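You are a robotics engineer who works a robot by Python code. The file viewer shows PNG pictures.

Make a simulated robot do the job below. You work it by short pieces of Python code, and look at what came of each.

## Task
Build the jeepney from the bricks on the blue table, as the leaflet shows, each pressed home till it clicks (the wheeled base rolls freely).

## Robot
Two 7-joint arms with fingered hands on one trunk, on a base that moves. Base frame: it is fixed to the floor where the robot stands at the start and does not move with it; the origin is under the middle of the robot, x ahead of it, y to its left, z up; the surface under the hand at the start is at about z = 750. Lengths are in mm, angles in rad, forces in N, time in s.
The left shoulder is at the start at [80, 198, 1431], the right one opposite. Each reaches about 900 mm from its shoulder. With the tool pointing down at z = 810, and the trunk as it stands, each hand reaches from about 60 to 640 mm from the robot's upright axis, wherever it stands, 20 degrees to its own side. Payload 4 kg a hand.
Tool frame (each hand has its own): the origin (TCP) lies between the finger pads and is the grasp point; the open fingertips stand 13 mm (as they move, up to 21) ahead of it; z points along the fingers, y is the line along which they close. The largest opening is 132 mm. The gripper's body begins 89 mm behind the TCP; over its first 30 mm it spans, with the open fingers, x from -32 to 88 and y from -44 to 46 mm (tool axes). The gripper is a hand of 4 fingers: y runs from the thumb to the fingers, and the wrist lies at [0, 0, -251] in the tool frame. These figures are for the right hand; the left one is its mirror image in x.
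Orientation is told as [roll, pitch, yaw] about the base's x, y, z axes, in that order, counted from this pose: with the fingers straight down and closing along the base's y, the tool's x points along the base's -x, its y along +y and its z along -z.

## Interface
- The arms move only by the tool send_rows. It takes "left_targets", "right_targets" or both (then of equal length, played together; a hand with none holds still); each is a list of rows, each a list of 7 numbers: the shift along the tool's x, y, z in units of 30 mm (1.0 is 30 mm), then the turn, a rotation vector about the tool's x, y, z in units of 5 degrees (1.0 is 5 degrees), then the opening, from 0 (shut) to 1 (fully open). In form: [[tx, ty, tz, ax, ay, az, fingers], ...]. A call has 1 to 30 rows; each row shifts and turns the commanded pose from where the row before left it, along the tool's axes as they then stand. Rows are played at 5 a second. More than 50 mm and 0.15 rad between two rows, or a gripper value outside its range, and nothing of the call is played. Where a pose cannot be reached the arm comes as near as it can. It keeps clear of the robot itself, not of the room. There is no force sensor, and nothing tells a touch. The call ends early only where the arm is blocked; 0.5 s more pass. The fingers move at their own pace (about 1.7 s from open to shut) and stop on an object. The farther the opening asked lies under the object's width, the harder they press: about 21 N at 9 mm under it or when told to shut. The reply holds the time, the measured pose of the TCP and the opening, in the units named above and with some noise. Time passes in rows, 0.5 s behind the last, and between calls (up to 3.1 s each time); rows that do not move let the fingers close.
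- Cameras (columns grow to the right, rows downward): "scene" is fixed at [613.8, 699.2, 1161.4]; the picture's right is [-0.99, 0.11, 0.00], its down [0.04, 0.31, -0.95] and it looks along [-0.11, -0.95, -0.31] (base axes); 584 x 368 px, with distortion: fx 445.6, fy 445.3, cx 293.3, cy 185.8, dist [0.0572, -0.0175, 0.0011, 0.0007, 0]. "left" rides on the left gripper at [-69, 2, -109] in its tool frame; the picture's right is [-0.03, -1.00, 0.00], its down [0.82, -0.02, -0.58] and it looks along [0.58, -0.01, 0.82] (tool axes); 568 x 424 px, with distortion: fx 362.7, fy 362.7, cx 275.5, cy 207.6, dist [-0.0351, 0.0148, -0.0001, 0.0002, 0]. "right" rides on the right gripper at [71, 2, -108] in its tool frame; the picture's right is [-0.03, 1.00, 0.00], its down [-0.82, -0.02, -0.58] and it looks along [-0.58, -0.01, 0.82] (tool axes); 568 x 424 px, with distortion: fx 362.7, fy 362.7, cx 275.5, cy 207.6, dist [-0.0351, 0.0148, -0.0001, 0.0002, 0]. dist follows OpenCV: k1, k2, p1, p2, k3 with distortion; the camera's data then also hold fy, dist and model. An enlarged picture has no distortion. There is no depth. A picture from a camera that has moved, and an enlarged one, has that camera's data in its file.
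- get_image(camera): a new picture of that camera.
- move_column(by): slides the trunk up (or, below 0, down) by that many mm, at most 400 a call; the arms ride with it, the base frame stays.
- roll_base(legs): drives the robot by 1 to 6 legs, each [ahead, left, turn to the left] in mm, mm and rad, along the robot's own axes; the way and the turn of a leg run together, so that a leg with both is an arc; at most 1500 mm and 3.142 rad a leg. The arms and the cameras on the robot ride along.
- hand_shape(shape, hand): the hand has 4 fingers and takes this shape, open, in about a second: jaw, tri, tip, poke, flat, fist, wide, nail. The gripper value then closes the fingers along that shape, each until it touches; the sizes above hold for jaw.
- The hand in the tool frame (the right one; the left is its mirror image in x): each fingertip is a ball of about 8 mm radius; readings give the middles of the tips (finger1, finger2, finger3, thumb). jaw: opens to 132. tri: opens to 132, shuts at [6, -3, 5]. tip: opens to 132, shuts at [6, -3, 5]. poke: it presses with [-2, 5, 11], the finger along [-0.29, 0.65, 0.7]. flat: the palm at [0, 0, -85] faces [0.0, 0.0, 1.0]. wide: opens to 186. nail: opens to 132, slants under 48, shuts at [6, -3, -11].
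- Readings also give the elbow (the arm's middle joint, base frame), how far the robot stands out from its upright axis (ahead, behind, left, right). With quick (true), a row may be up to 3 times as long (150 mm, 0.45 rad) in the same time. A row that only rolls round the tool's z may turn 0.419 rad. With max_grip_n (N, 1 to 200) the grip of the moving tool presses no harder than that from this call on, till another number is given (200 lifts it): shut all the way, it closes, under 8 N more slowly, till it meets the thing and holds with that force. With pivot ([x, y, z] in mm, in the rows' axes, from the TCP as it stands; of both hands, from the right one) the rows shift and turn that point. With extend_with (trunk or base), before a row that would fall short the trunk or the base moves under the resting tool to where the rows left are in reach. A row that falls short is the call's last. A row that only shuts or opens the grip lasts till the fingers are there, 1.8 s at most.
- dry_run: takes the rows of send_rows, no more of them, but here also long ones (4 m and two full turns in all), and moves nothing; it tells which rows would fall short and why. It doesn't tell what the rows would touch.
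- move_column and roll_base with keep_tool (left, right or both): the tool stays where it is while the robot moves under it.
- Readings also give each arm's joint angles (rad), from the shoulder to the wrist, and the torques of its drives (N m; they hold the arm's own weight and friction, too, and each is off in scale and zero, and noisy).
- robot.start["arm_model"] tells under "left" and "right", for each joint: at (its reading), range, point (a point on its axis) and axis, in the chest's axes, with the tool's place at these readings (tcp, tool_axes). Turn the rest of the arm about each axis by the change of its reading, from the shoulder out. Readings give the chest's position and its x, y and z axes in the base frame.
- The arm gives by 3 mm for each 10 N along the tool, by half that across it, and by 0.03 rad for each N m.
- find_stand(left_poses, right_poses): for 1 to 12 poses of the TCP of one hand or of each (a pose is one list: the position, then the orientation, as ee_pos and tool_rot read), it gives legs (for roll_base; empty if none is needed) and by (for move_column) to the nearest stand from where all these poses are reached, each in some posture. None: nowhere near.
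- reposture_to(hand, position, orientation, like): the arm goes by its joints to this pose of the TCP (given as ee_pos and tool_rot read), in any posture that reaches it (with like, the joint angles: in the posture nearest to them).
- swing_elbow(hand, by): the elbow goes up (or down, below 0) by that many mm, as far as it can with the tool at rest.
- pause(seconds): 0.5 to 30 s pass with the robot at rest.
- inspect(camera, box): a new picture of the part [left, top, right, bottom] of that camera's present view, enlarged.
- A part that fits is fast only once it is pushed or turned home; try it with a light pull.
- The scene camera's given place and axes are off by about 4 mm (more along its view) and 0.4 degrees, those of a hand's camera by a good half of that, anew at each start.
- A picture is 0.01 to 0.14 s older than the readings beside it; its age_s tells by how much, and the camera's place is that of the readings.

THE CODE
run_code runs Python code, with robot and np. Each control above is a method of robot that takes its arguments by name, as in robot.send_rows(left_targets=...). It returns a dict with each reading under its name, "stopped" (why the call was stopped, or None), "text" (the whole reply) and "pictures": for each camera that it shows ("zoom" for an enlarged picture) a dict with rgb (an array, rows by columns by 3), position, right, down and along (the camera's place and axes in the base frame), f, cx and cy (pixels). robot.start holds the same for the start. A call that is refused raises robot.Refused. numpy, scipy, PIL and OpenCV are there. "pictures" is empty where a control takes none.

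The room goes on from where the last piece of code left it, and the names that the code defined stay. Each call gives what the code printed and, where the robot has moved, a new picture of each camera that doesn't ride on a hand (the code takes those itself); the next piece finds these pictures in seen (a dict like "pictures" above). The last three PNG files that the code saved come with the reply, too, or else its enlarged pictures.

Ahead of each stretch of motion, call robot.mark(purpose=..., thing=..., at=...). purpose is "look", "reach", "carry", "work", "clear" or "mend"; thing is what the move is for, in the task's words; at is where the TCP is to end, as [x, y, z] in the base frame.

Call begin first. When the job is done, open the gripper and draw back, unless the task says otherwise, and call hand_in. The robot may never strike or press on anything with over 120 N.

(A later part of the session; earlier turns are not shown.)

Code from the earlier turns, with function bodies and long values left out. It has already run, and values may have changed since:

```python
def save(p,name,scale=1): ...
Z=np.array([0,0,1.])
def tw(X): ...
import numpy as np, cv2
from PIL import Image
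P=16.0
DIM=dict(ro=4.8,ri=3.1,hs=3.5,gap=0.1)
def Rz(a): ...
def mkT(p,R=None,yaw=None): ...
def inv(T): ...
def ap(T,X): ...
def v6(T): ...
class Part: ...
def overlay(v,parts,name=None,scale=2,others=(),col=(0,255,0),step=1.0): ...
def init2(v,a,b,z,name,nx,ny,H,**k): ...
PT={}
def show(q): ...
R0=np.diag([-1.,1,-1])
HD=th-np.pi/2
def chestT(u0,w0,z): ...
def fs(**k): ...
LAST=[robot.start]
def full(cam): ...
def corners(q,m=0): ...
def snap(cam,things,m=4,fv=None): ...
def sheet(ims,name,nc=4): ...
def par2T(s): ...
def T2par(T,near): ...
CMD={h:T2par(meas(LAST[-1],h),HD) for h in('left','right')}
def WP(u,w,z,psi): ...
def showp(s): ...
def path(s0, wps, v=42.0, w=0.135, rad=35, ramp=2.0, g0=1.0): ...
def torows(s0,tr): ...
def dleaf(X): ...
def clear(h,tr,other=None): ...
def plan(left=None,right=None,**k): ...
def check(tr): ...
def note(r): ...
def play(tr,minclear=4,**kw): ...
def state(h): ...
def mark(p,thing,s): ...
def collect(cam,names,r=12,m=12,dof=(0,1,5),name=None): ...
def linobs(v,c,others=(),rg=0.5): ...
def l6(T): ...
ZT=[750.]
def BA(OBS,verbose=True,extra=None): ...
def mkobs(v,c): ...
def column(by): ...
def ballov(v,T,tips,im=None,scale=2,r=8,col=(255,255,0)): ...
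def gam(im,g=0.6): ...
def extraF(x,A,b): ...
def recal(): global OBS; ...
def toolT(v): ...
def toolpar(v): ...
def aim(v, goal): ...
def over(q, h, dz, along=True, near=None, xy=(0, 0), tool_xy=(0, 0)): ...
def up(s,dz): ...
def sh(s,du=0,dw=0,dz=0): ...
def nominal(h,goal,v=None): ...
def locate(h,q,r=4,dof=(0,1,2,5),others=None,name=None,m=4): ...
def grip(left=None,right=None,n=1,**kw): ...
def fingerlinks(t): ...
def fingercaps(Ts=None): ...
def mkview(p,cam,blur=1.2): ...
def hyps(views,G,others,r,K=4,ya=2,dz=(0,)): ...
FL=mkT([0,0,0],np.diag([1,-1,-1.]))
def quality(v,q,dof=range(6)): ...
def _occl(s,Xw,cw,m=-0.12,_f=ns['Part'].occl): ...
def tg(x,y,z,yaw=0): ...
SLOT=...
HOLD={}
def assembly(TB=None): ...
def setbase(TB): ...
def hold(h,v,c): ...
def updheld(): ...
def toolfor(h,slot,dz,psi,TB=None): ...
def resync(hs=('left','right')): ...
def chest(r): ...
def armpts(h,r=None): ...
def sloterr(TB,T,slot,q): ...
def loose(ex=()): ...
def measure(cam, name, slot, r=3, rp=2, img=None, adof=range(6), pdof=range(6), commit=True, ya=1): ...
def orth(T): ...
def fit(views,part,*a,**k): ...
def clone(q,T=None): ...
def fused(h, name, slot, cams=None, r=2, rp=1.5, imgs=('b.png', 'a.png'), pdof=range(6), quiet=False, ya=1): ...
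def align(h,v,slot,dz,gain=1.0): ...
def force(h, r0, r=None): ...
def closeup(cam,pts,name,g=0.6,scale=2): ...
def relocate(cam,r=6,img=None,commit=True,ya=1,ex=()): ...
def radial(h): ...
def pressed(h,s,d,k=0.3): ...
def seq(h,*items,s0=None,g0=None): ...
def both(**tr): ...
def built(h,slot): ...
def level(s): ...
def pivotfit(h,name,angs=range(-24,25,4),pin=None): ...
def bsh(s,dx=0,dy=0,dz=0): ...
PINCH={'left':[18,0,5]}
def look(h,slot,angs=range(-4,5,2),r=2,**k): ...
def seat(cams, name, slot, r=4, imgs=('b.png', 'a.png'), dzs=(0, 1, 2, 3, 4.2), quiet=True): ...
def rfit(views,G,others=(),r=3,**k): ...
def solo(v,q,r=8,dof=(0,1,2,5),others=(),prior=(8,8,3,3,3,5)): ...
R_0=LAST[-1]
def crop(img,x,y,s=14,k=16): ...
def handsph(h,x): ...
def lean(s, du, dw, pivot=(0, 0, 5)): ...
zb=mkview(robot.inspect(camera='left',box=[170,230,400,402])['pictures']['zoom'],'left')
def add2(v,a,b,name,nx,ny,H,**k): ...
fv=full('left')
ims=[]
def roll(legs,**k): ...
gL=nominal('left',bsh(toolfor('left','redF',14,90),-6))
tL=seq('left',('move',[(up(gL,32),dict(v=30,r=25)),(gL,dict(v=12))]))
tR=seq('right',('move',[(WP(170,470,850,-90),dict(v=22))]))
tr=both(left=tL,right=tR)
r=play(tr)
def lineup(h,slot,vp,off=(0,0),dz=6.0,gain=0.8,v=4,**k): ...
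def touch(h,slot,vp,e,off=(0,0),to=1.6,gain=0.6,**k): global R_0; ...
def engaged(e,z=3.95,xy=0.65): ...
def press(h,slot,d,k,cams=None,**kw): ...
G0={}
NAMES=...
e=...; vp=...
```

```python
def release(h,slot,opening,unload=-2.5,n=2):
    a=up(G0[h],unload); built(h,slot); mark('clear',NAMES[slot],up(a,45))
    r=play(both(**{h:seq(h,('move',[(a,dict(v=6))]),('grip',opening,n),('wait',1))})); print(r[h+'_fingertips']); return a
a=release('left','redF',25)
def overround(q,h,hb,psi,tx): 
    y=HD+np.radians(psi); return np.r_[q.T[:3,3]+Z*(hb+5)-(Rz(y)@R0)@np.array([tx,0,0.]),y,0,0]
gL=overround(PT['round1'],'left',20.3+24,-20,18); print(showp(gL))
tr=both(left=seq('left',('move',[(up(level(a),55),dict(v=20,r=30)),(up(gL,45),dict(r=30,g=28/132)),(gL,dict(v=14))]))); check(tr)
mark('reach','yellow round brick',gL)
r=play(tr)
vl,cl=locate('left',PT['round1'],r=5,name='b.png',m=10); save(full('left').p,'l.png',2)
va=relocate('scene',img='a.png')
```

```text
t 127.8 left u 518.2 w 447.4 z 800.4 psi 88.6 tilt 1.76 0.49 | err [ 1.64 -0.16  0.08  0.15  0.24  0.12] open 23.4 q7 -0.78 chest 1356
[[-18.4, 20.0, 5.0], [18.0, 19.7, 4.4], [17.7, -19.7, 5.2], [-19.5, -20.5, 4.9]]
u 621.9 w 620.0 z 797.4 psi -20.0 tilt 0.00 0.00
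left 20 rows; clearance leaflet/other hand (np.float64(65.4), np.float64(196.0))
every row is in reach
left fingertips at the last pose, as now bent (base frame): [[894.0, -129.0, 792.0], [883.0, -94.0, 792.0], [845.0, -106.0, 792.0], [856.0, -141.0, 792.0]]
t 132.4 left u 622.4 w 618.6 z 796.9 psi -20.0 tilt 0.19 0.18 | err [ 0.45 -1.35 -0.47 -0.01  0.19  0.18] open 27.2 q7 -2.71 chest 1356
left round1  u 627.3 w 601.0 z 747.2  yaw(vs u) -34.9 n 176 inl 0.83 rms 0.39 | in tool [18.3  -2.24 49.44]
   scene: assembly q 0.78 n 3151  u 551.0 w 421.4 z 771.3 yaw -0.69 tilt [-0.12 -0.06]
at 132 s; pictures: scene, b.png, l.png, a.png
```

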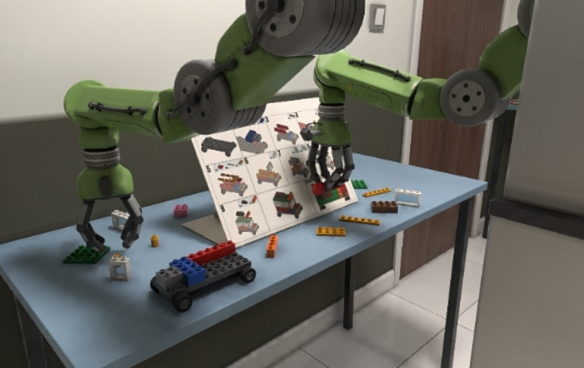

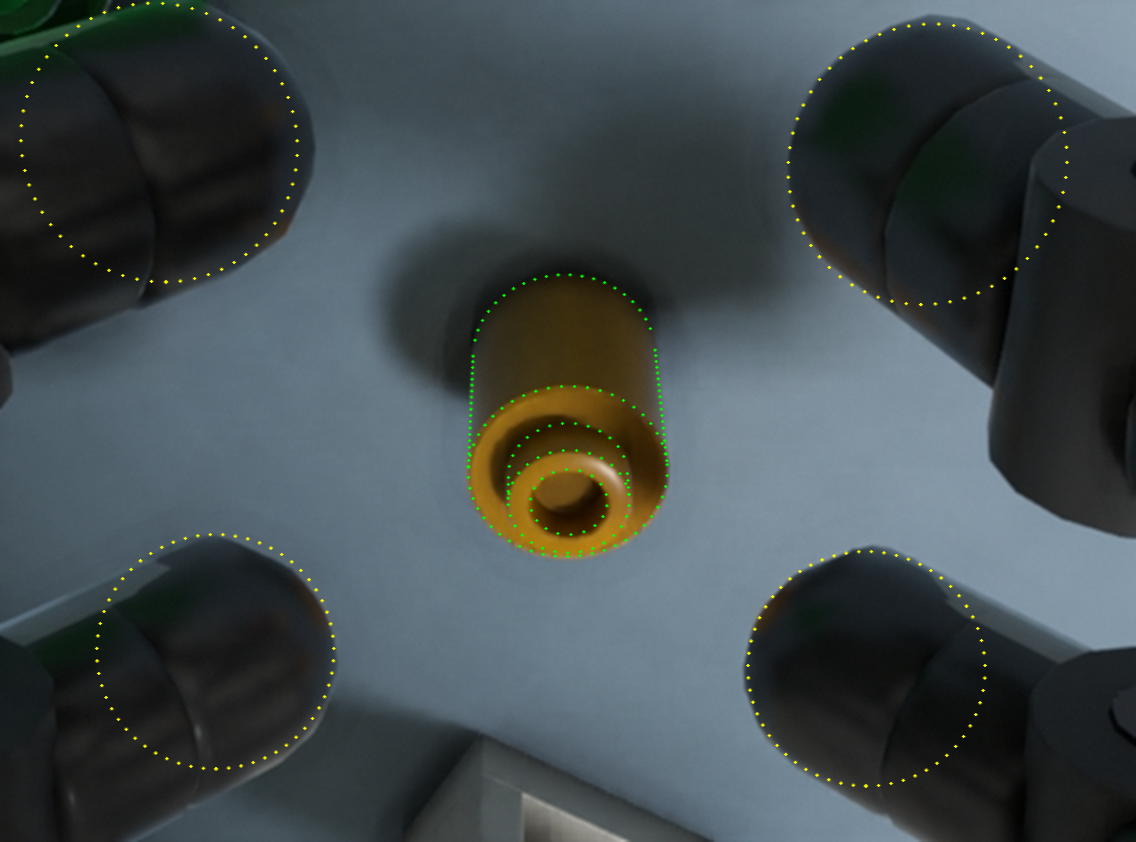

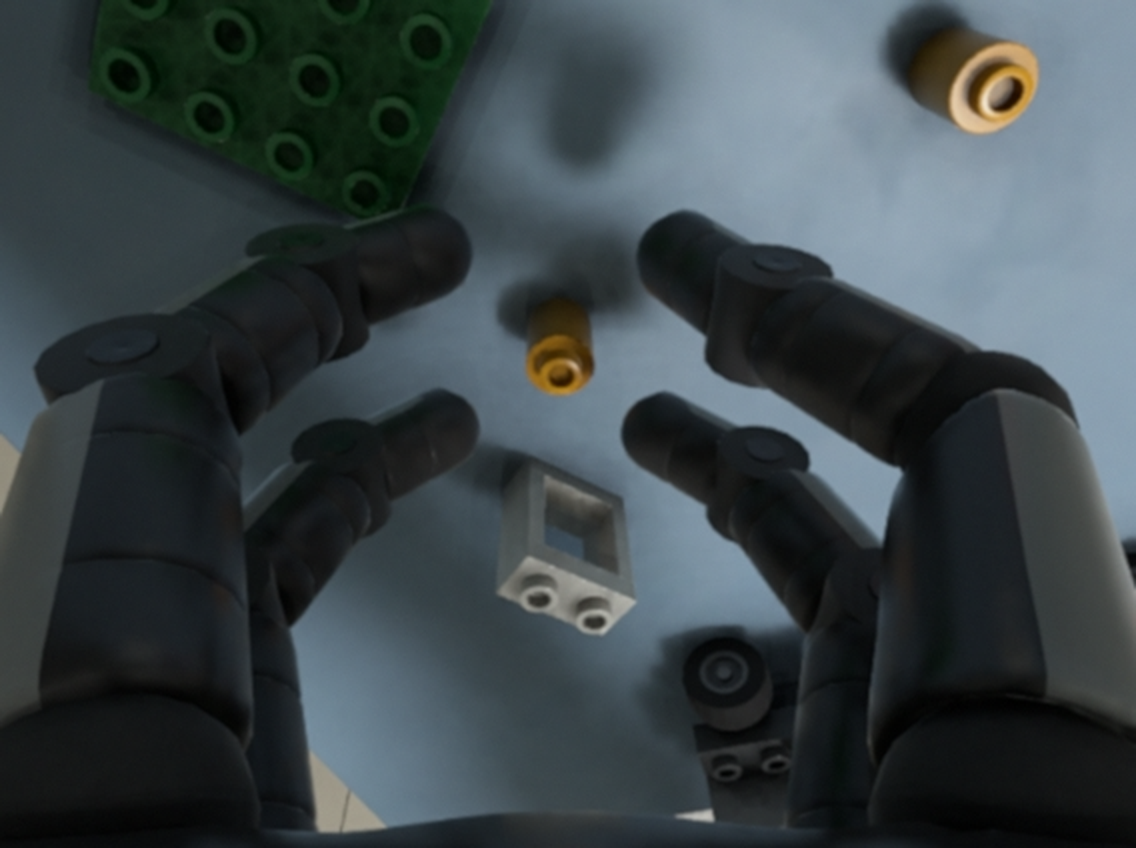

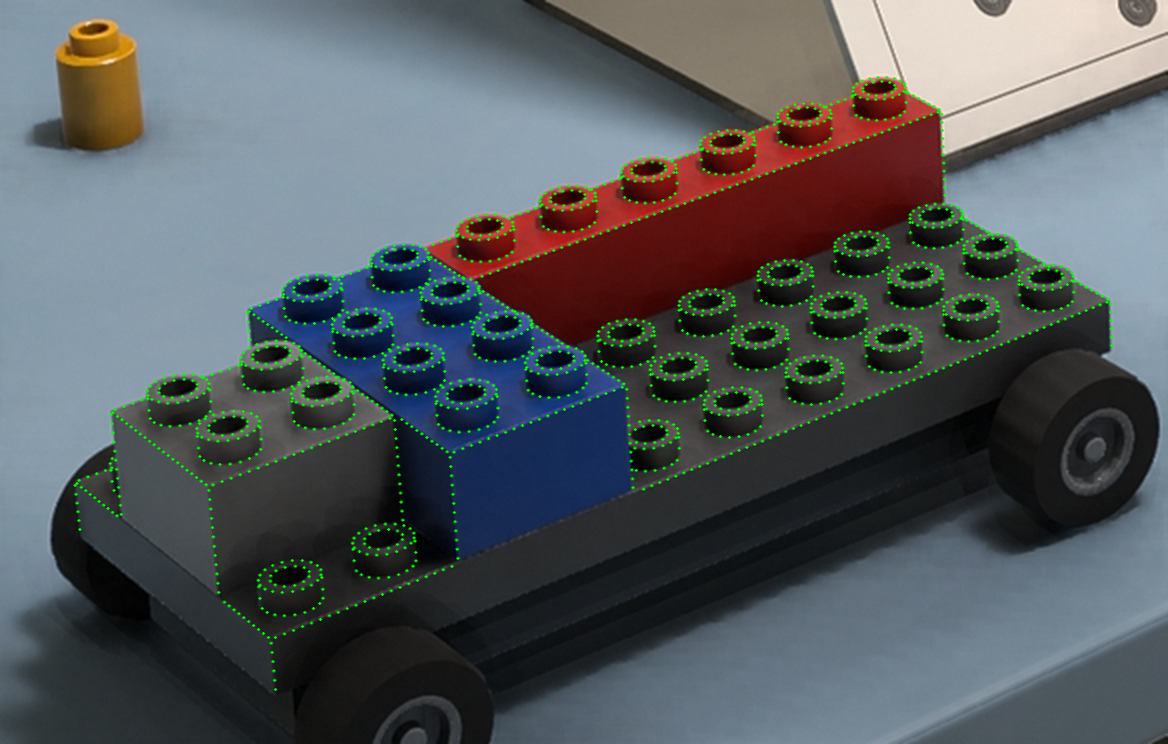

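```python
def tablez(cam,names,r=5):
    fv=full(cam); zs=[];ws=[]
    for n in names:
        try:
            v=snap(cam,[PT[n]],m=6,fv=fv); c,s=solo(v,PT[n],r=r,others=PT.values()); print('   ',show(c),s['inl'],s['n'],s['sd'][2])
            if s['inl']>0.6: zs.append(c.T[2,3]); ws.append(1/(s['sd'][2]**2+0.1**2))
        except Exception as ex: print('   ',n,'failed',ex)
    return np.average(zs,weights=ws)
def locate_on(cam,name,z,r=4,img=None):
    q=clone(PT[name]); o=full(cam).T[:3,3]; d=q.T[:3,3]-o; q.T[:3,3]=o+d*(z-o[2])/d[2]
    v,c=locate(cam,q,r=r,dof=(0,1,5),name=img,m=8); PT[name].T=c.T; return v,c
PT['round1'].T=cl.T
zt=tablez('left',['green1','win2a']); vl,cl=locate_on('left','round1',zt)
gL=nominal('left',overround(cl,'left',20.3,-20,18),vl); print(showp(gL))
r=play(plan(left=[(up(gL,10),dict(v=10,r=4)),(gL,dict(v=6))]))
zt=tablez('left',['win2a','round2']); vl,cl=locate_on('left','round1',zt,img='a.png')
```

```text
green1  u 652.4 w 683.9 z 749.5  yaw(vs u) 43.0 0.78 813 0.08526011964826702
    win2a   u 643.1 w 549.0 z 749.4  yaw(vs u) 129.6 0.78 379 0.11605104045508524
left round1  u 627.0 w 602.1 z 749.4  yaw(vs u) -34.9 n 176 inl 0.73 rms 0.7 | in tool [17.1  -2.18 47.21]
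u 619.4 w 619.9 z 775.5 psi -20.0 tilt 0.00 0.00
t 134.2 left u 620.6 w 618.0 z 774.5 psi -19.9 tilt 0.11 0.22 | err [ 1.13 -1.91 -1.01  0.13  0.11  0.22] open 27.2 q7 -2.66 chest 1356
    win2a   u 644.1 w 549.8 z 749.6  yaw(vs u) 130.0 0.75 370 0.08654533708108515
    round2  u 535.0 w 633.3 z 748.6  yaw(vs u) -37.8 0.86 174 0.18452237335302782
left round1  u 628.2 w 602.8 z 749.3  yaw(vs u) -34.9 n 174 inl 0.78 rms 0.65 | in tool [17.88  0.37 24.98]
at 134 s; pictures: scene, a.png
```

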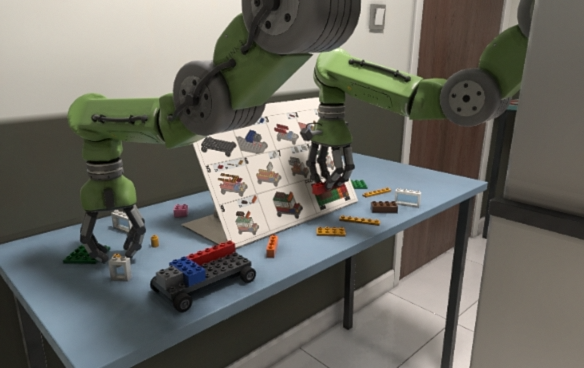

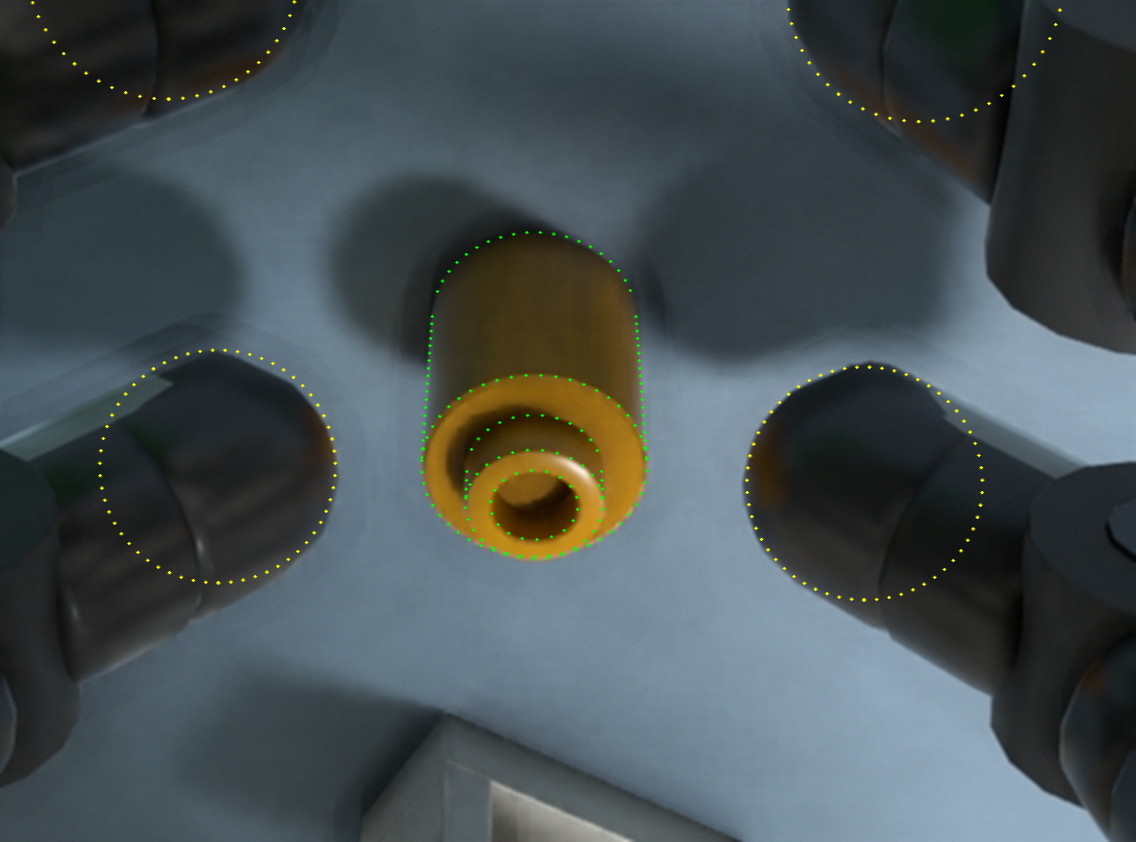

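```python
def half(s): 
    g=0.3 if s.rnd else DIM['gap']; return s.nx*P/2-g,s.ny*P/2-g
Part.half=half
r=grip(left=6,n=2,max_grip_n=6); print(r['left_fingertips'])
vl,cl=locate('left',PT['round1'],r=2,dof=range(5),m=8); hold('left',vl,cl); print(v6(HOLD['left'][1]@FL))
mark('carry','yellow round brick',WP(750,560,860,0))
r=play(plan(left=[(up(CMD['left'],30),dict(v=9))])); updheld(); print(r['left_fingertips'])
vl,cl=locate('left',PT['round1'],r=3,dof=range(5),m=8,name='a.png'); hold('left',vl,cl); print(v6(HOLD['left'][1]@FL))
_=closeup('scene',corners(cl,25),'b.png',g=0.8)
```

```text
t 136.0 left u 620.6 w 618.1 z 774.5 psi -19.9 tilt 0.11 0.22 | err [ 1.21 -1.85 -1.01  0.13  0.11  0.22] open 9.1 q7 -2.66 chest 1356
[[-17.6, 4.3, 1.6], [17.7, 14.0, 5.2], [18.0, -13.2, 5.3], [-19.0, -7.7, 3.2]]
left round1  u 628.5 w 603.1 z 750.5  yaw(vs u) -34.9 n 175 inl 0.69 rms 0.68 | in tool [17.71  0.75 23.85]
[ 17.71   0.75  23.85  -1.19   2.32 105.02]
t 137.7 left u 620.3 w 618.1 z 804.9 psi -19.9 tilt 0.11 0.22 | err [ 0.85 -1.87 -0.61  0.13  0.11  0.22] open 9.1 q7 -2.72 chest 1356
[[-17.6, 4.3, 1.6], [17.7, 14.0, 5.2], [18.0, -13.2, 5.3], [-19.0, -7.7, 3.2]]
left round1  u 628.0 w 602.0 z 779.7  yaw(vs u) -34.8 n 175 inl 0.71 rms 0.53 | in tool [18.18  0.82 24.53]
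[ 18.18   0.82  24.53  -1.44   2.51 105.02]
at 138 s; pictures: scene, a.png, b.png
```

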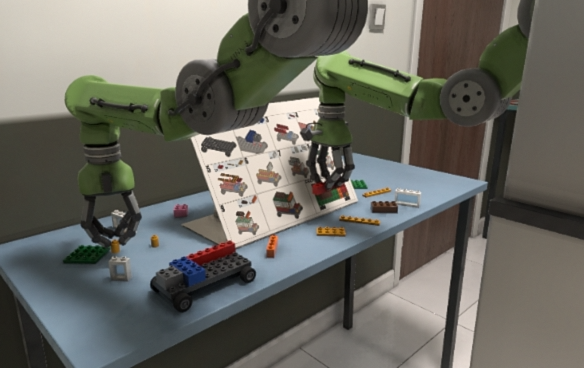

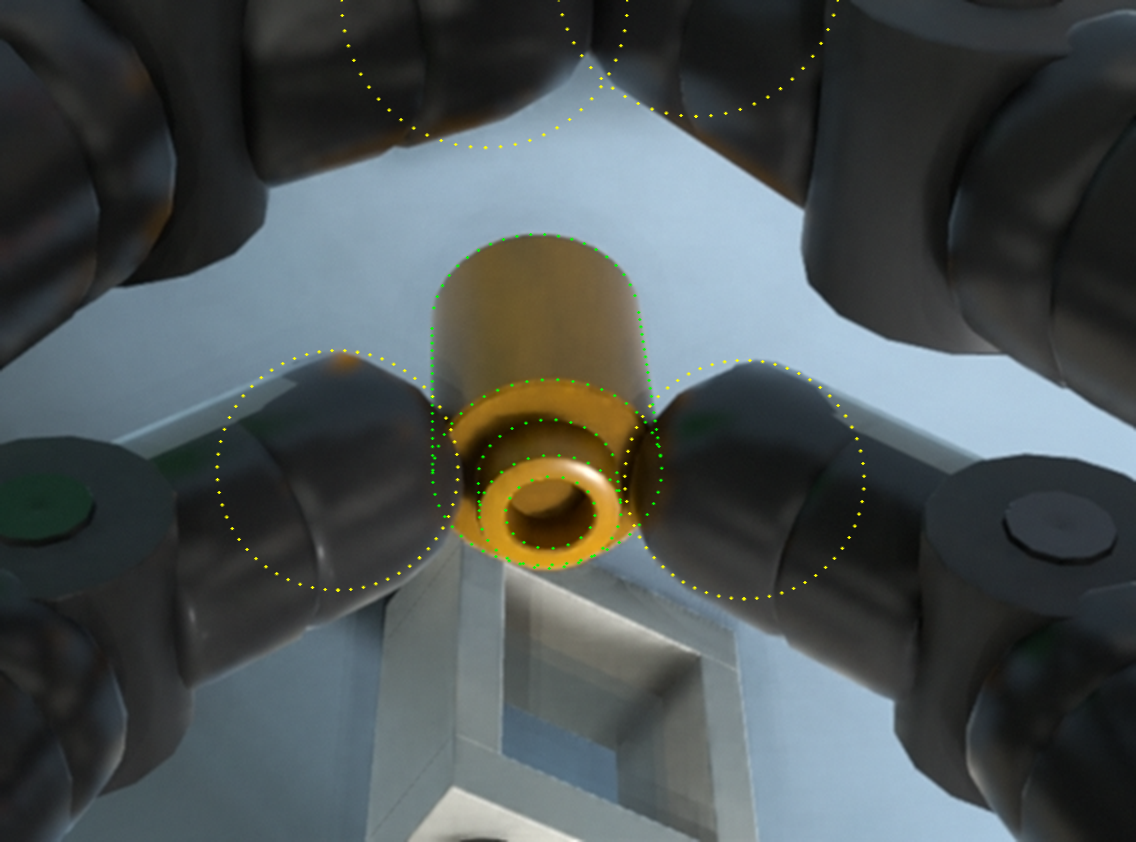

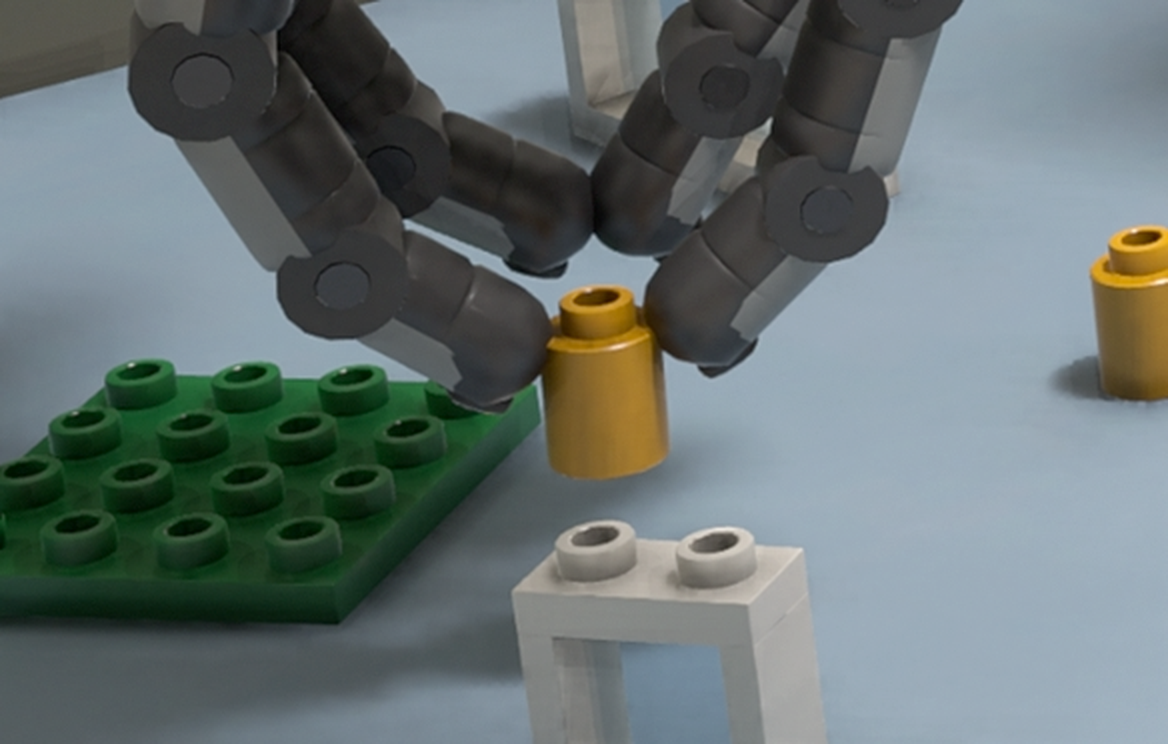

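```python
vs=_; Ttool=toolT(vl)
c2,s2=solo(vs,cl,r=3,dof=(0,1,2),prior=(4,4,4,3,3,3)); print(show(c2),s2)
vs.T=mkT(cl.T[:3,3]-c2.T[:3,3])@vs.T
def inplane(v,T,a,b,x):
    o,d=v.ray(a/2,b/2); o=ap(inv(T),o); d=inv(T)[:3,:3]@d; return o+d*(x-o[0])/d[0]
for n,a_,b_,x in [('front distal',343,285,27.5),('rear distal',826,210,27.5),('front mid',202,82,28.5),('front nail tip',510,405,23),('rear nail tip',702,373,23),('front shell end',455,375,23),('front shell top',368,335,23),('rear shell low',745,338,20)]:
    print(n,inplane(vs,Ttool,a_,b_,x))
im=np.array(Image.fromarray(gam(vs.rgb,.8)).resize((vs.w*2,vs.h*2),Image.LANCZOS)); Image.fromarray(ballov(vs,Ttool,LAST[-1]['left_fingertips'],im)).save('a.png')
fv=full('left'); save(fv.p,'l.png',2)
```

```text
round1  u 627.9 w 605.3 z 777.2  yaw(vs u) -34.8 {'n': 165, 'inl': 0.6, 'rms': 0.51, 'sd': array([0.39, 1.6 , 0.7 ])}
front distal [ 27.5   30.17 -10.11]
rear distal [ 27.5  -30.21  -9.81]
front mid [ 28.5   43.04 -41.63]
front nail tip [23.   12.21 12.81]
rear nail tip [ 23.   -12.14  12.85]
front shell end [23.   18.4   7.17]
front shell top [23.   28.2  -0.59]
rear shell low [ 20.   -18.21  10.08]
at 138 s; pictures: a.png, l.png
```

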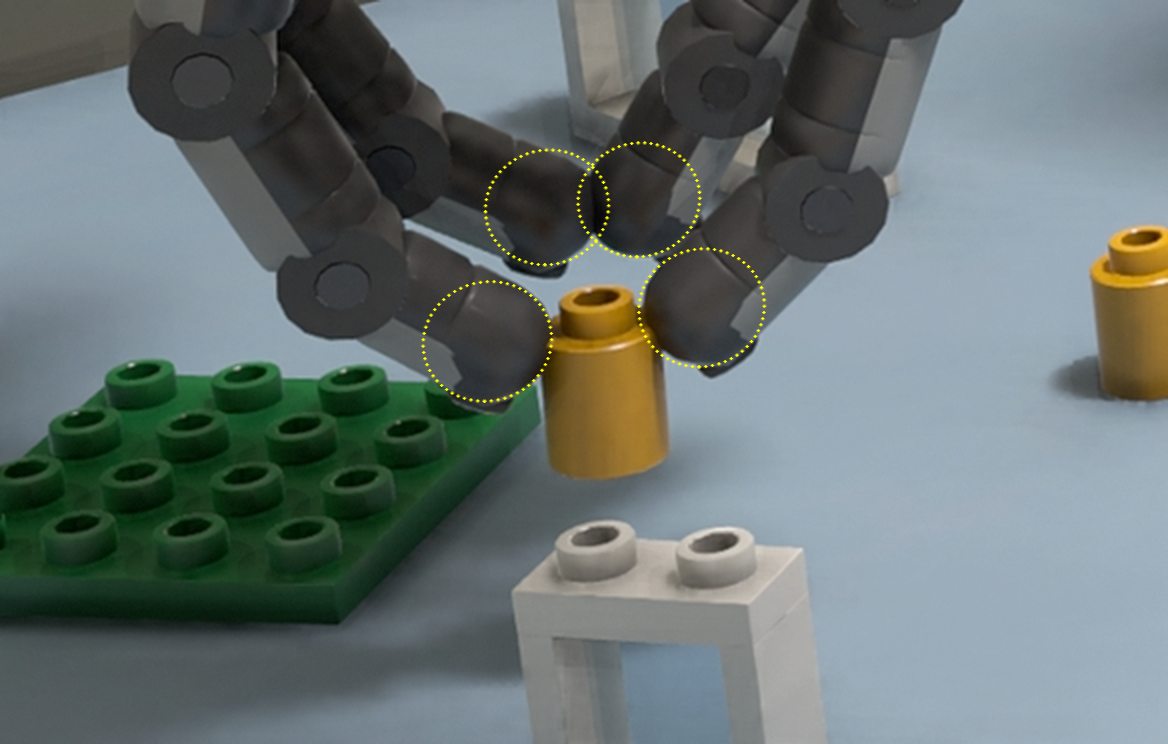

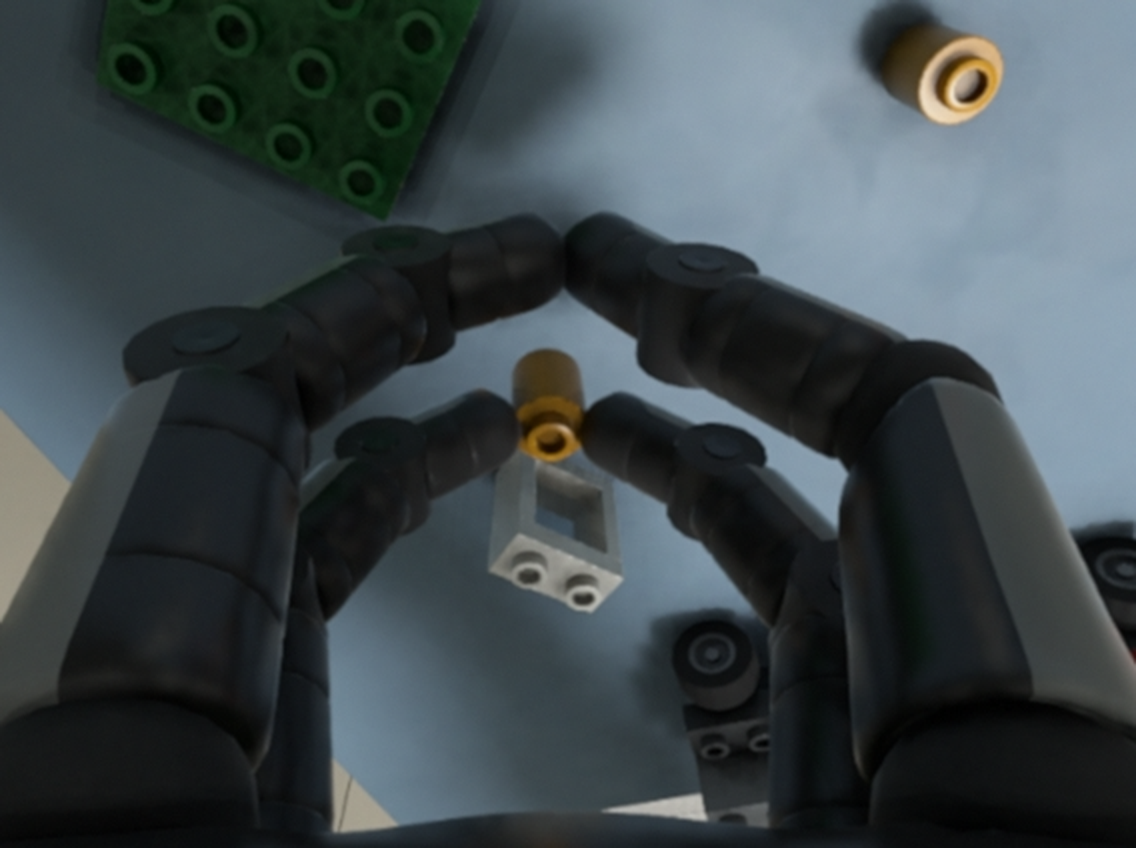

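```python
def fingerlinks(t):
    t=np.array(t,float); s=np.sign(t[1]) or 1; y=abs(t[1])
    al=np.radians(np.interp(y,[8,13.6,33.7,74],[51,47.5,34,2])); d=t+22.5*np.array([0,s*np.sin(al),-np.cos(al)])
    m=np.array([t[0],s*np.interp(y,[8,13.6,33.7,74],[40,43,53,62]),np.interp(y,[8,33.7,74],[-41,-44,-48])]); b=np.array([t[0],s*32,-85.])
    return t,d,m,b
PARK=WP(755,545,850,0)
va=relocate('scene',r=3)
gR=nominal('right',bsh(toolfor('right','redN',14,-90),-6)); print(showp(gR))
tL=seq('left',('move',[(up(CMD['left'],35),dict(v=22,r=20)),(PARK,dict(v=30))]))
tR=seq('right',('wait',2),('move',[(up(gR,34),dict(v=36,r=25)),(gR,dict(v=12))]))
tr=both(left=tL,right=tR); check(tr)
mark('carry','red 1x6 brick (near wall)',gR)
r=play(tr)
vp,e=look('right','redN',r=6,rp=2.5)
```

```text
scene: assembly q 0.79 n 3152  u 551.0 w 421.5 z 771.3 yaw -0.69 tilt [-0.15 -0.06]
u 509.9 w 395.6 z 815.9 psi -91.1 tilt 0.04 -0.60
left 16 rows; clearance leaflet/other hand (np.float64(129.0), np.float64(154.8))
right 16 rows; clearance leaflet/other hand (np.float64(45.5), np.float64(154.8))
every row is in reach
left fingertips at the last pose, as now bent (base frame): [[945.0, 11.0, 848.0], [931.0, 45.0, 845.0], [909.0, 29.0, 845.0], [936.0, 3.0, 847.0]]
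right fingertips at the last pose, as now bent (base frame): [[666.0, -8.0, 813.0], [637.0, -29.0, 812.0], [622.0, -8.0, 812.0], [653.0, 13.0, 813.0]]
t 142.1 left u 757.0 w 542.6 z 849.1 psi -0.2 tilt 0.05 0.03 | err [ 2.03 -2.38 -0.9  -0.24  0.05  0.03] open 9.1 q7 -2.83 chest 1352
t 142.1 right u 509.9 w 395.8 z 818.2 psi -91.1 tilt 0.11 -0.84 | err [-0.03  0.14  2.32  0.06  0.07 -0.24] open 14.2 q7 1.61 chest 1352
   right: assembly q 0.81 n 1420  u 551.1 w 422.2 z 773.1 yaw -0.87 tilt [0.17 0.06]
   scene: assembly q 0.75 n 4061  u 550.8 w 421.8 z 771.2 yaw -0.66 tilt [-0.    0.03]
red2 vs redN: dxyz [-6.46  2.42 15.33] rot [-0.4  -0.79 -0.25] q 0.75 | first camera alone [-6.35  2.48 15.55 -0.29 -1.04 -0.29]
      in tool [   0.16    0.36   20.99   -0.17    0.27 -179.81]
at 142 s; pictures: scene, b.png, a.png
```

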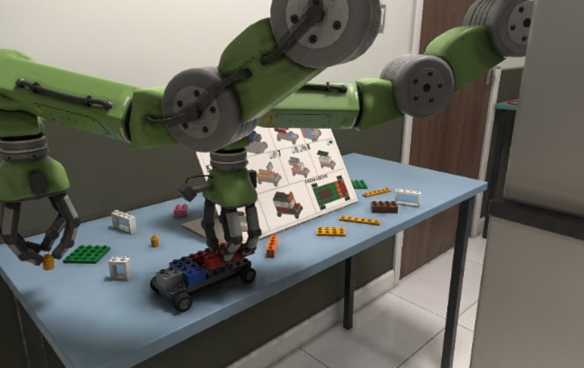

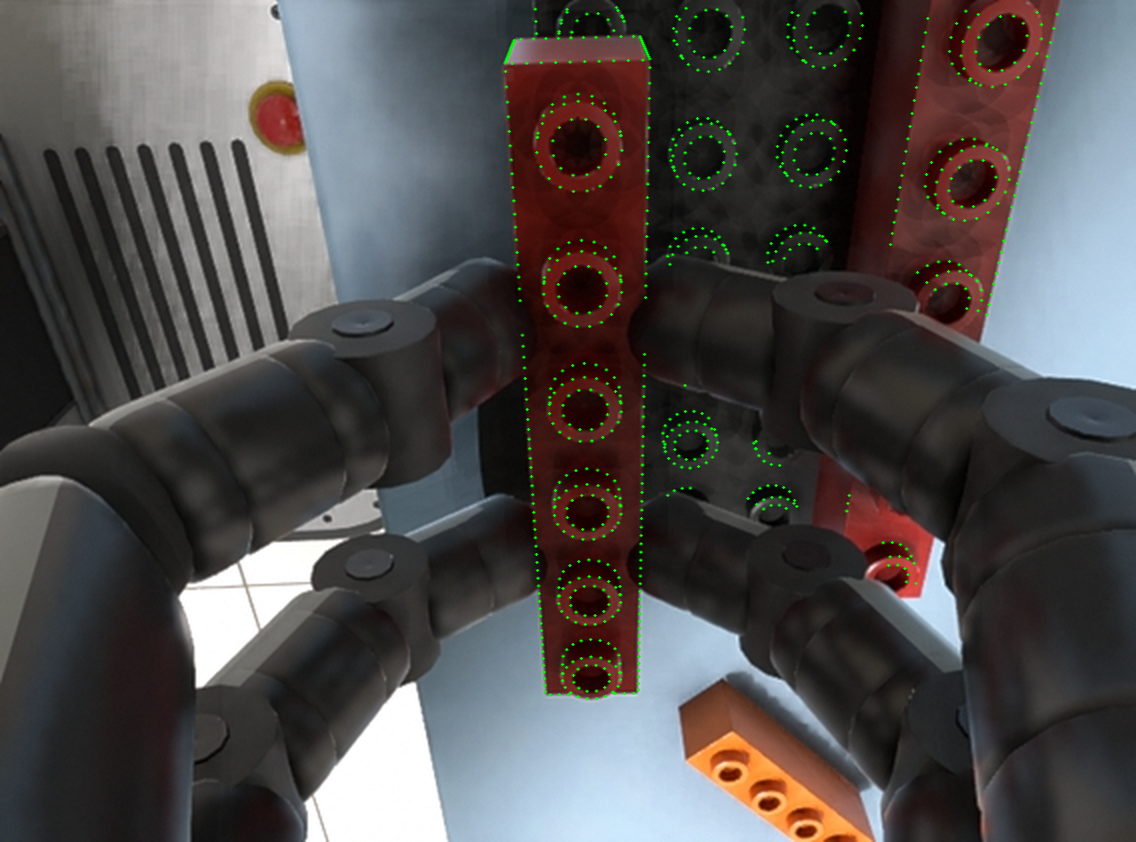

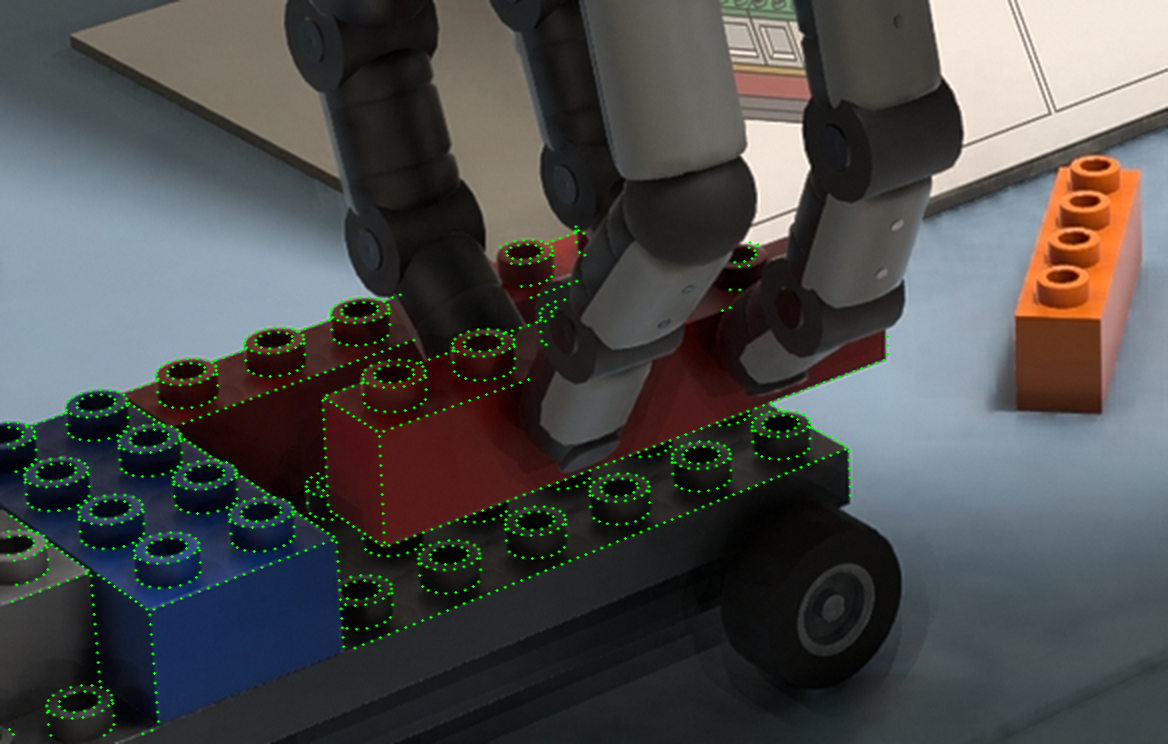

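```python
vp,e=lineup('right','redN',vp,off=(-0.7,0),imgs=(None,None))
vp,e=touch('right','redN',vp,e,off=(-0.1,0),imgs=(None,None))
if engaged(e): vp,e=press('right','redN',18,0.28)
```

```text
t 143.6 right u 515.8 w 397.7 z 807.5 psi -91.1 tilt 0.18 -0.15 | err [-0.05 -0.6   0.95 -0.25  0.25 -0.25] open 14.2 q7 1.59 chest 1352
   right: assembly q 0.75 n 1496  u 550.3 w 423.3 z 772.2 yaw -1.16 tilt [0.35 0.11]
   scene: assembly q 0.77 n 3242  u 550.9 w 421.7 z 771.3 yaw -0.64 tilt [-0.06  0.05]
red2 vs redN: dxyz [-0.5   0.31  6.02] rot [ 0.29 -0.51 -0.22] q 0.74 | first camera alone [-0.3   0.14  6.37 -0.12 -0.61 -0.16]
      in tool [   0.03    0.17   21.11   -0.35    0.97 -179.75]
t 145.0 right u 516.4 w 397.2 z 805.2 psi -90.6 tilt -0.37 -0.27 | err [-0.06 -1.25  3.08  0.04  0.02 -0.52] open 14.3 q7 1.58 chest 1353
   F [-0.19  0.13  5.44]
   right: assembly q 0.76 n 1526  u 552.1 w 423.0 z 771.4 yaw -1.09 tilt [0.49 0.13]
   scene: assembly q 0.76 n 3201  u 552.4 w 420.8 z 771.8 yaw -0.69 tilt [0.03 0.09]
red2 vs redN: dxyz [-0.27 -0.44  4.34] rot [ 0.03 -0.14  0.34] q 0.69 | first camera alone [-0.05 -0.7   4.73 -0.7  -0.45  0.4 ]
      in tool [   0.1     0.1    20.77   -0.08    1.42 -179.74]
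at 145 s; pictures: scene, 636_zoom.png, 638_zoom.png, 639_zoom.png
```

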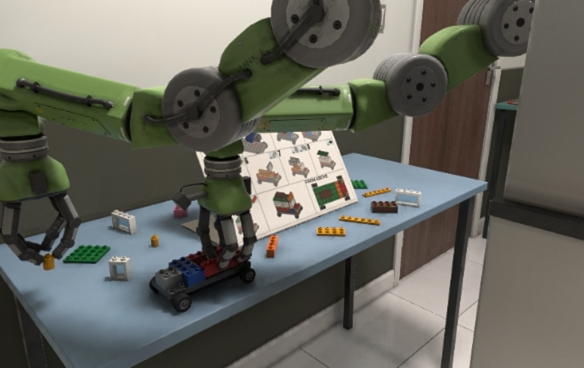

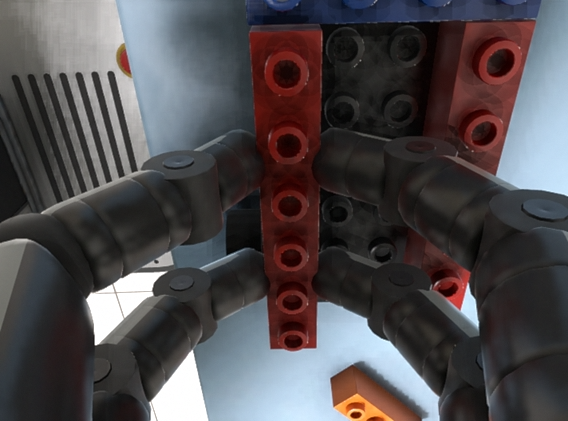

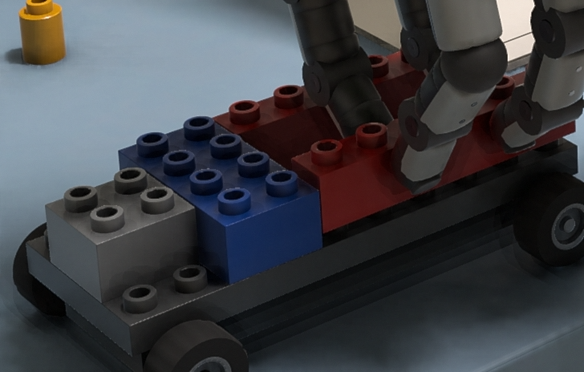

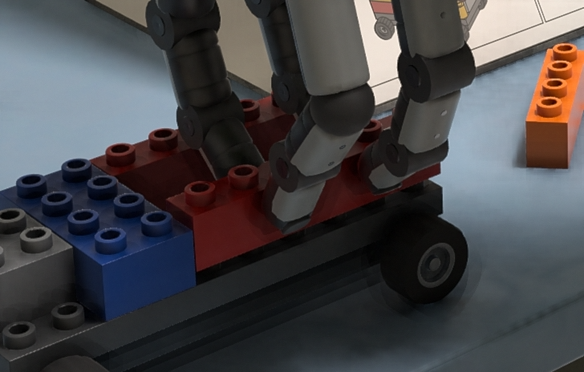

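```python
def nudge(h,slot,e,gain=1.25,**k):
    s=bsh(CMD[h],-gain*e[0],-gain*e[1]); s[3]-=np.radians(e[5])*(0 if PT[HOLD[h][0]].rnd else 1.0)
    G0[h]=G0[h]+(s-CMD[h]); play(plan(**{h:[(up(s,1.2),dict(v=0.8,r=0)),(s,dict(v=1.2))]})); print('   F',force(h,R_0)); return look(h,slot,**k)
vp,e=nudge('right','redN',np.array([-0.15,-0.58,0,0,0,0.35]),imgs=('b.png','a.png'))
if engaged(e): vp,e=press('right','redN',18,0.28)
```

```text
t 146.1 right u 516.3 w 397.6 z 803.7 psi -91.0 tilt -0.30 -0.08 | err [-0.42 -0.15  1.57 -0.01  0.09 -0.32] open 14.3 q7 1.59 chest 1353
   F [-0.58 -0.42  4.37]
   right: assembly q 0.77 n 1488  u 550.3 w 423.2 z 771.1 yaw -0.99 tilt [0.54 0.03]
   scene: assembly q 0.76 n 3097  u 551.7 w 420.9 z 771.8 yaw -0.61 tilt [0.13 0.15]
red2 vs redN: dxyz [0.06 0.22 3.31] rot [-0.74 -0.12 -0.02] q 0.73 | first camera alone [ 0.21 -0.03  3.65 -1.41 -0.31  0.06]
      in tool [   0.23    0.29   20.74   -0.44    0.22 -179.95]
t 147.9 right u 516.0 w 397.8 z 799.4 psi -90.9 tilt -0.25 -0.54 | err [ 3.45  2.93 13.47  0.1   0.14 -0.78] open 15.2 q7 1.58 chest 1352
   F [ 0.66  1.45 24.  ] [[18.7, 13.0, 3.5], [-17.1, 13.0, 4.2], [-18.3, -11.9, 4.2], [19.2, -12.0, 4.2]]
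   right: assembly q 0.76 n 1433  u 550.1 w 422.1 z 772.7 yaw -0.69 tilt [ 0.7  -0.09]
   scene: assembly q 0.77 n 2846  u 551.7 w 420.7 z 771.9 yaw -0.64 tilt [0.11 0.1 ]
red2 in redN: dxyz [0.25 0.13 0.07] rot [-0.5  -0.06 -0.16] q 0.74 corner gaps [ 0.09 -0.05  0.19  0.05]
      in tool [  0.22   0.52  19.24  -0.06  -1.15 179.96]
at 148 s; pictures: scene, b.png, a.png
```

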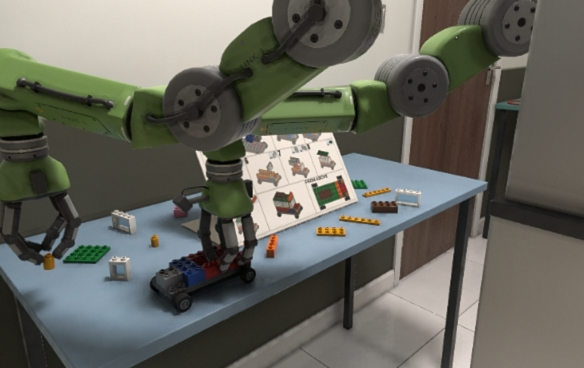

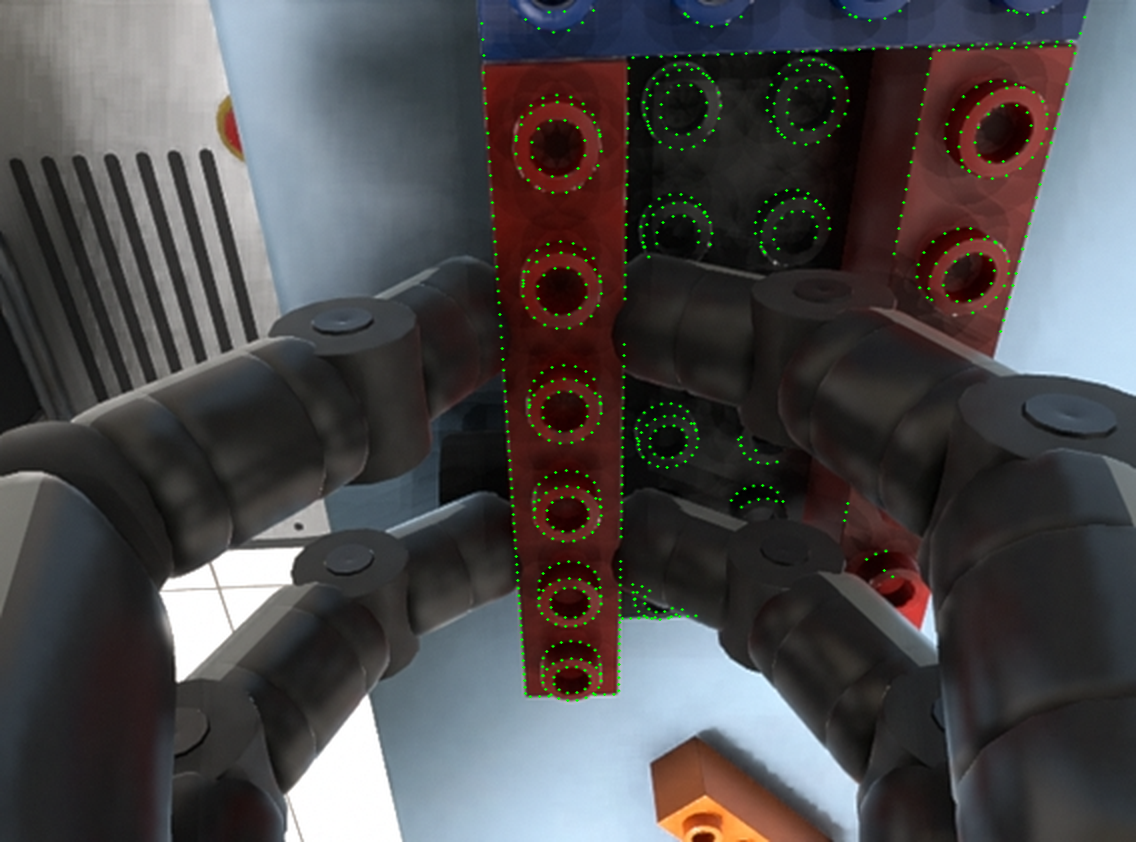

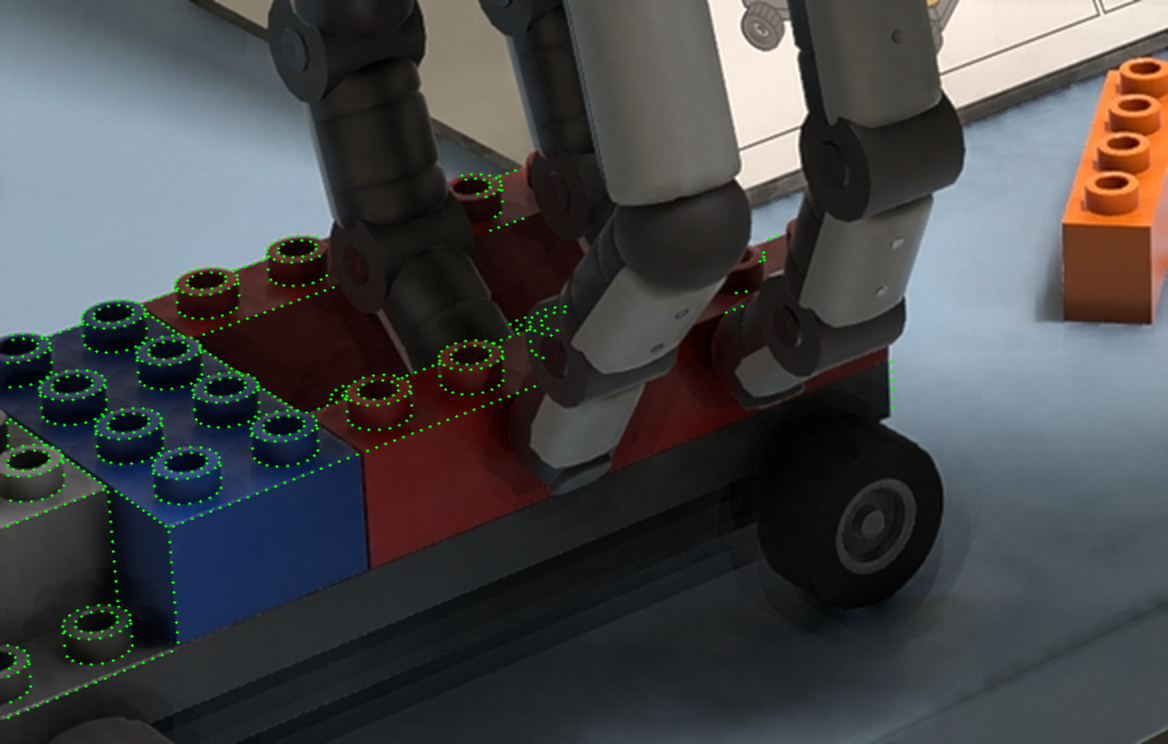

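```python
_toolfor0=toolfor
def toolfor(h,slot,dz,psi,TB=None):
    n,Th=HOLD[h]
    if not PT[n].rnd: return _toolfor0(h,slot,dz,psi,TB)
    TB=PT['base'].T if TB is None else TB; y=0
    for i in range(3):
        s=T2par(TB@SLOT[slot]@mkT([0,0,dz],yaw=y)@inv(Th),HD+np.radians(psi)); y+=HD+np.radians(psi)-s[3]
    return s
a=release('right','redN',25)
va=relocate('scene',r=3); updheld()
gR=over(PT['yp24'],'right',45,near=44); print(showp(gR))
Hs=HOLD['left']; HOLD['left']=(Hs[0],mkT([18.1,0.3,24.6])@FL)
gL=nominal('left',level(bsh(toolfor('left','roundF',14,7),3,-5))); HOLD['left']=Hs; print(showp(gL))
tR=seq('right',('move',[(up(level(a),55),dict(v=20,r=30)),(up(gR,55),dict(r=40,g=46/132)),(gR,dict(v=16))]))
tL=seq('left',('wait',9),('move',[(up(gL,28),dict(v=28,r=20)),(gL,dict(v=11))]))
tr=both(left=tL,right=tR); check(tr)
mark('carry','yellow round brick (far headlamp)',gL)
r=play(tr); PINCH['left']=None
vp,e=look('left','roundF',r=6,rp=2)
```

```text
t 150.5 right u 515.7 w 397.3 z 799.0 psi -90.9 tilt -0.22 0.20 | err [-0.96 -0.43  0.97  0.1   0.17 -0.05] open 23.5 q7 1.59 chest 1352
[[17.8, 18.6, 4.5], [-17.9, 18.4, 4.2], [-18.2, -16.6, 4.8], [18.7, -16.6, 4.5]]
   scene: assembly q 0.74 n 1875  u 551.3 w 420.7 z 771.9 yaw -0.66 tilt [0.12 0.08]
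u 220.1 w 419.9 z 798.1 psi 44.0 tilt 0.00 0.00
u 626.2 w 470.5 z 821.8 psi 7.0 tilt 0.00 0.00
left 24 rows; clearance leaflet/other hand (np.float64(148.0), np.float64(144.8))
right 24 rows; clearance leaflet/other hand (np.float64(51.2), np.float64(144.8))
every row is in reach
left fingertips at the last pose, as now bent (base frame): [[799.0, -5.0, 819.0], [780.0, 27.0, 816.0], [761.0, 8.0, 816.0], [790.0, -15.0, 818.0]]
right fingertips at the last pose, as now bent (base frame): [[413.0, -182.0, 794.0], [449.0, -188.0, 794.0], [443.0, -222.0, 794.0], [407.0, -217.0, 794.0]]
t 155.6 left u 625.9 w 469.3 z 821.8 psi 6.8 tilt 0.13 0.20 | err [-0.29 -1.2   0.02 -0.27  0.13  0.2 ] open 9.1 q7 -2.49 chest 1356
t 155.6 right u 217.7 w 419.4 z 798.0 psi 44.2 tilt -0.07 -0.05 | err [-2.37 -0.47 -0.07  0.26 -0.07 -0.05] open 44.4 q7 -1.32 chest 1356
   left: assembly q 0.69 n 1382  u 548.8 w 424.8 z 772.0 yaw -0.68 tilt [ 0.01 -0.02]
   scene: assembly q 0.78 n 3878  u 550.6 w 421.8 z 771.2 yaw -0.63 tilt [-0.19 -0.07]
round1 vs roundF: dxyz [ 5.44 -3.55 15.78] rot [ 1.09 -3.08 -7.46] q 0.49 | first camera alone [ 5.58 -3.76 16.05  1.05 -3.26 -7.46]
      in tool [ 16.97   0.98  23.04  -1.97   3.17 105.01]
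at 156 s; pictures: scene, b.png, a.png
```

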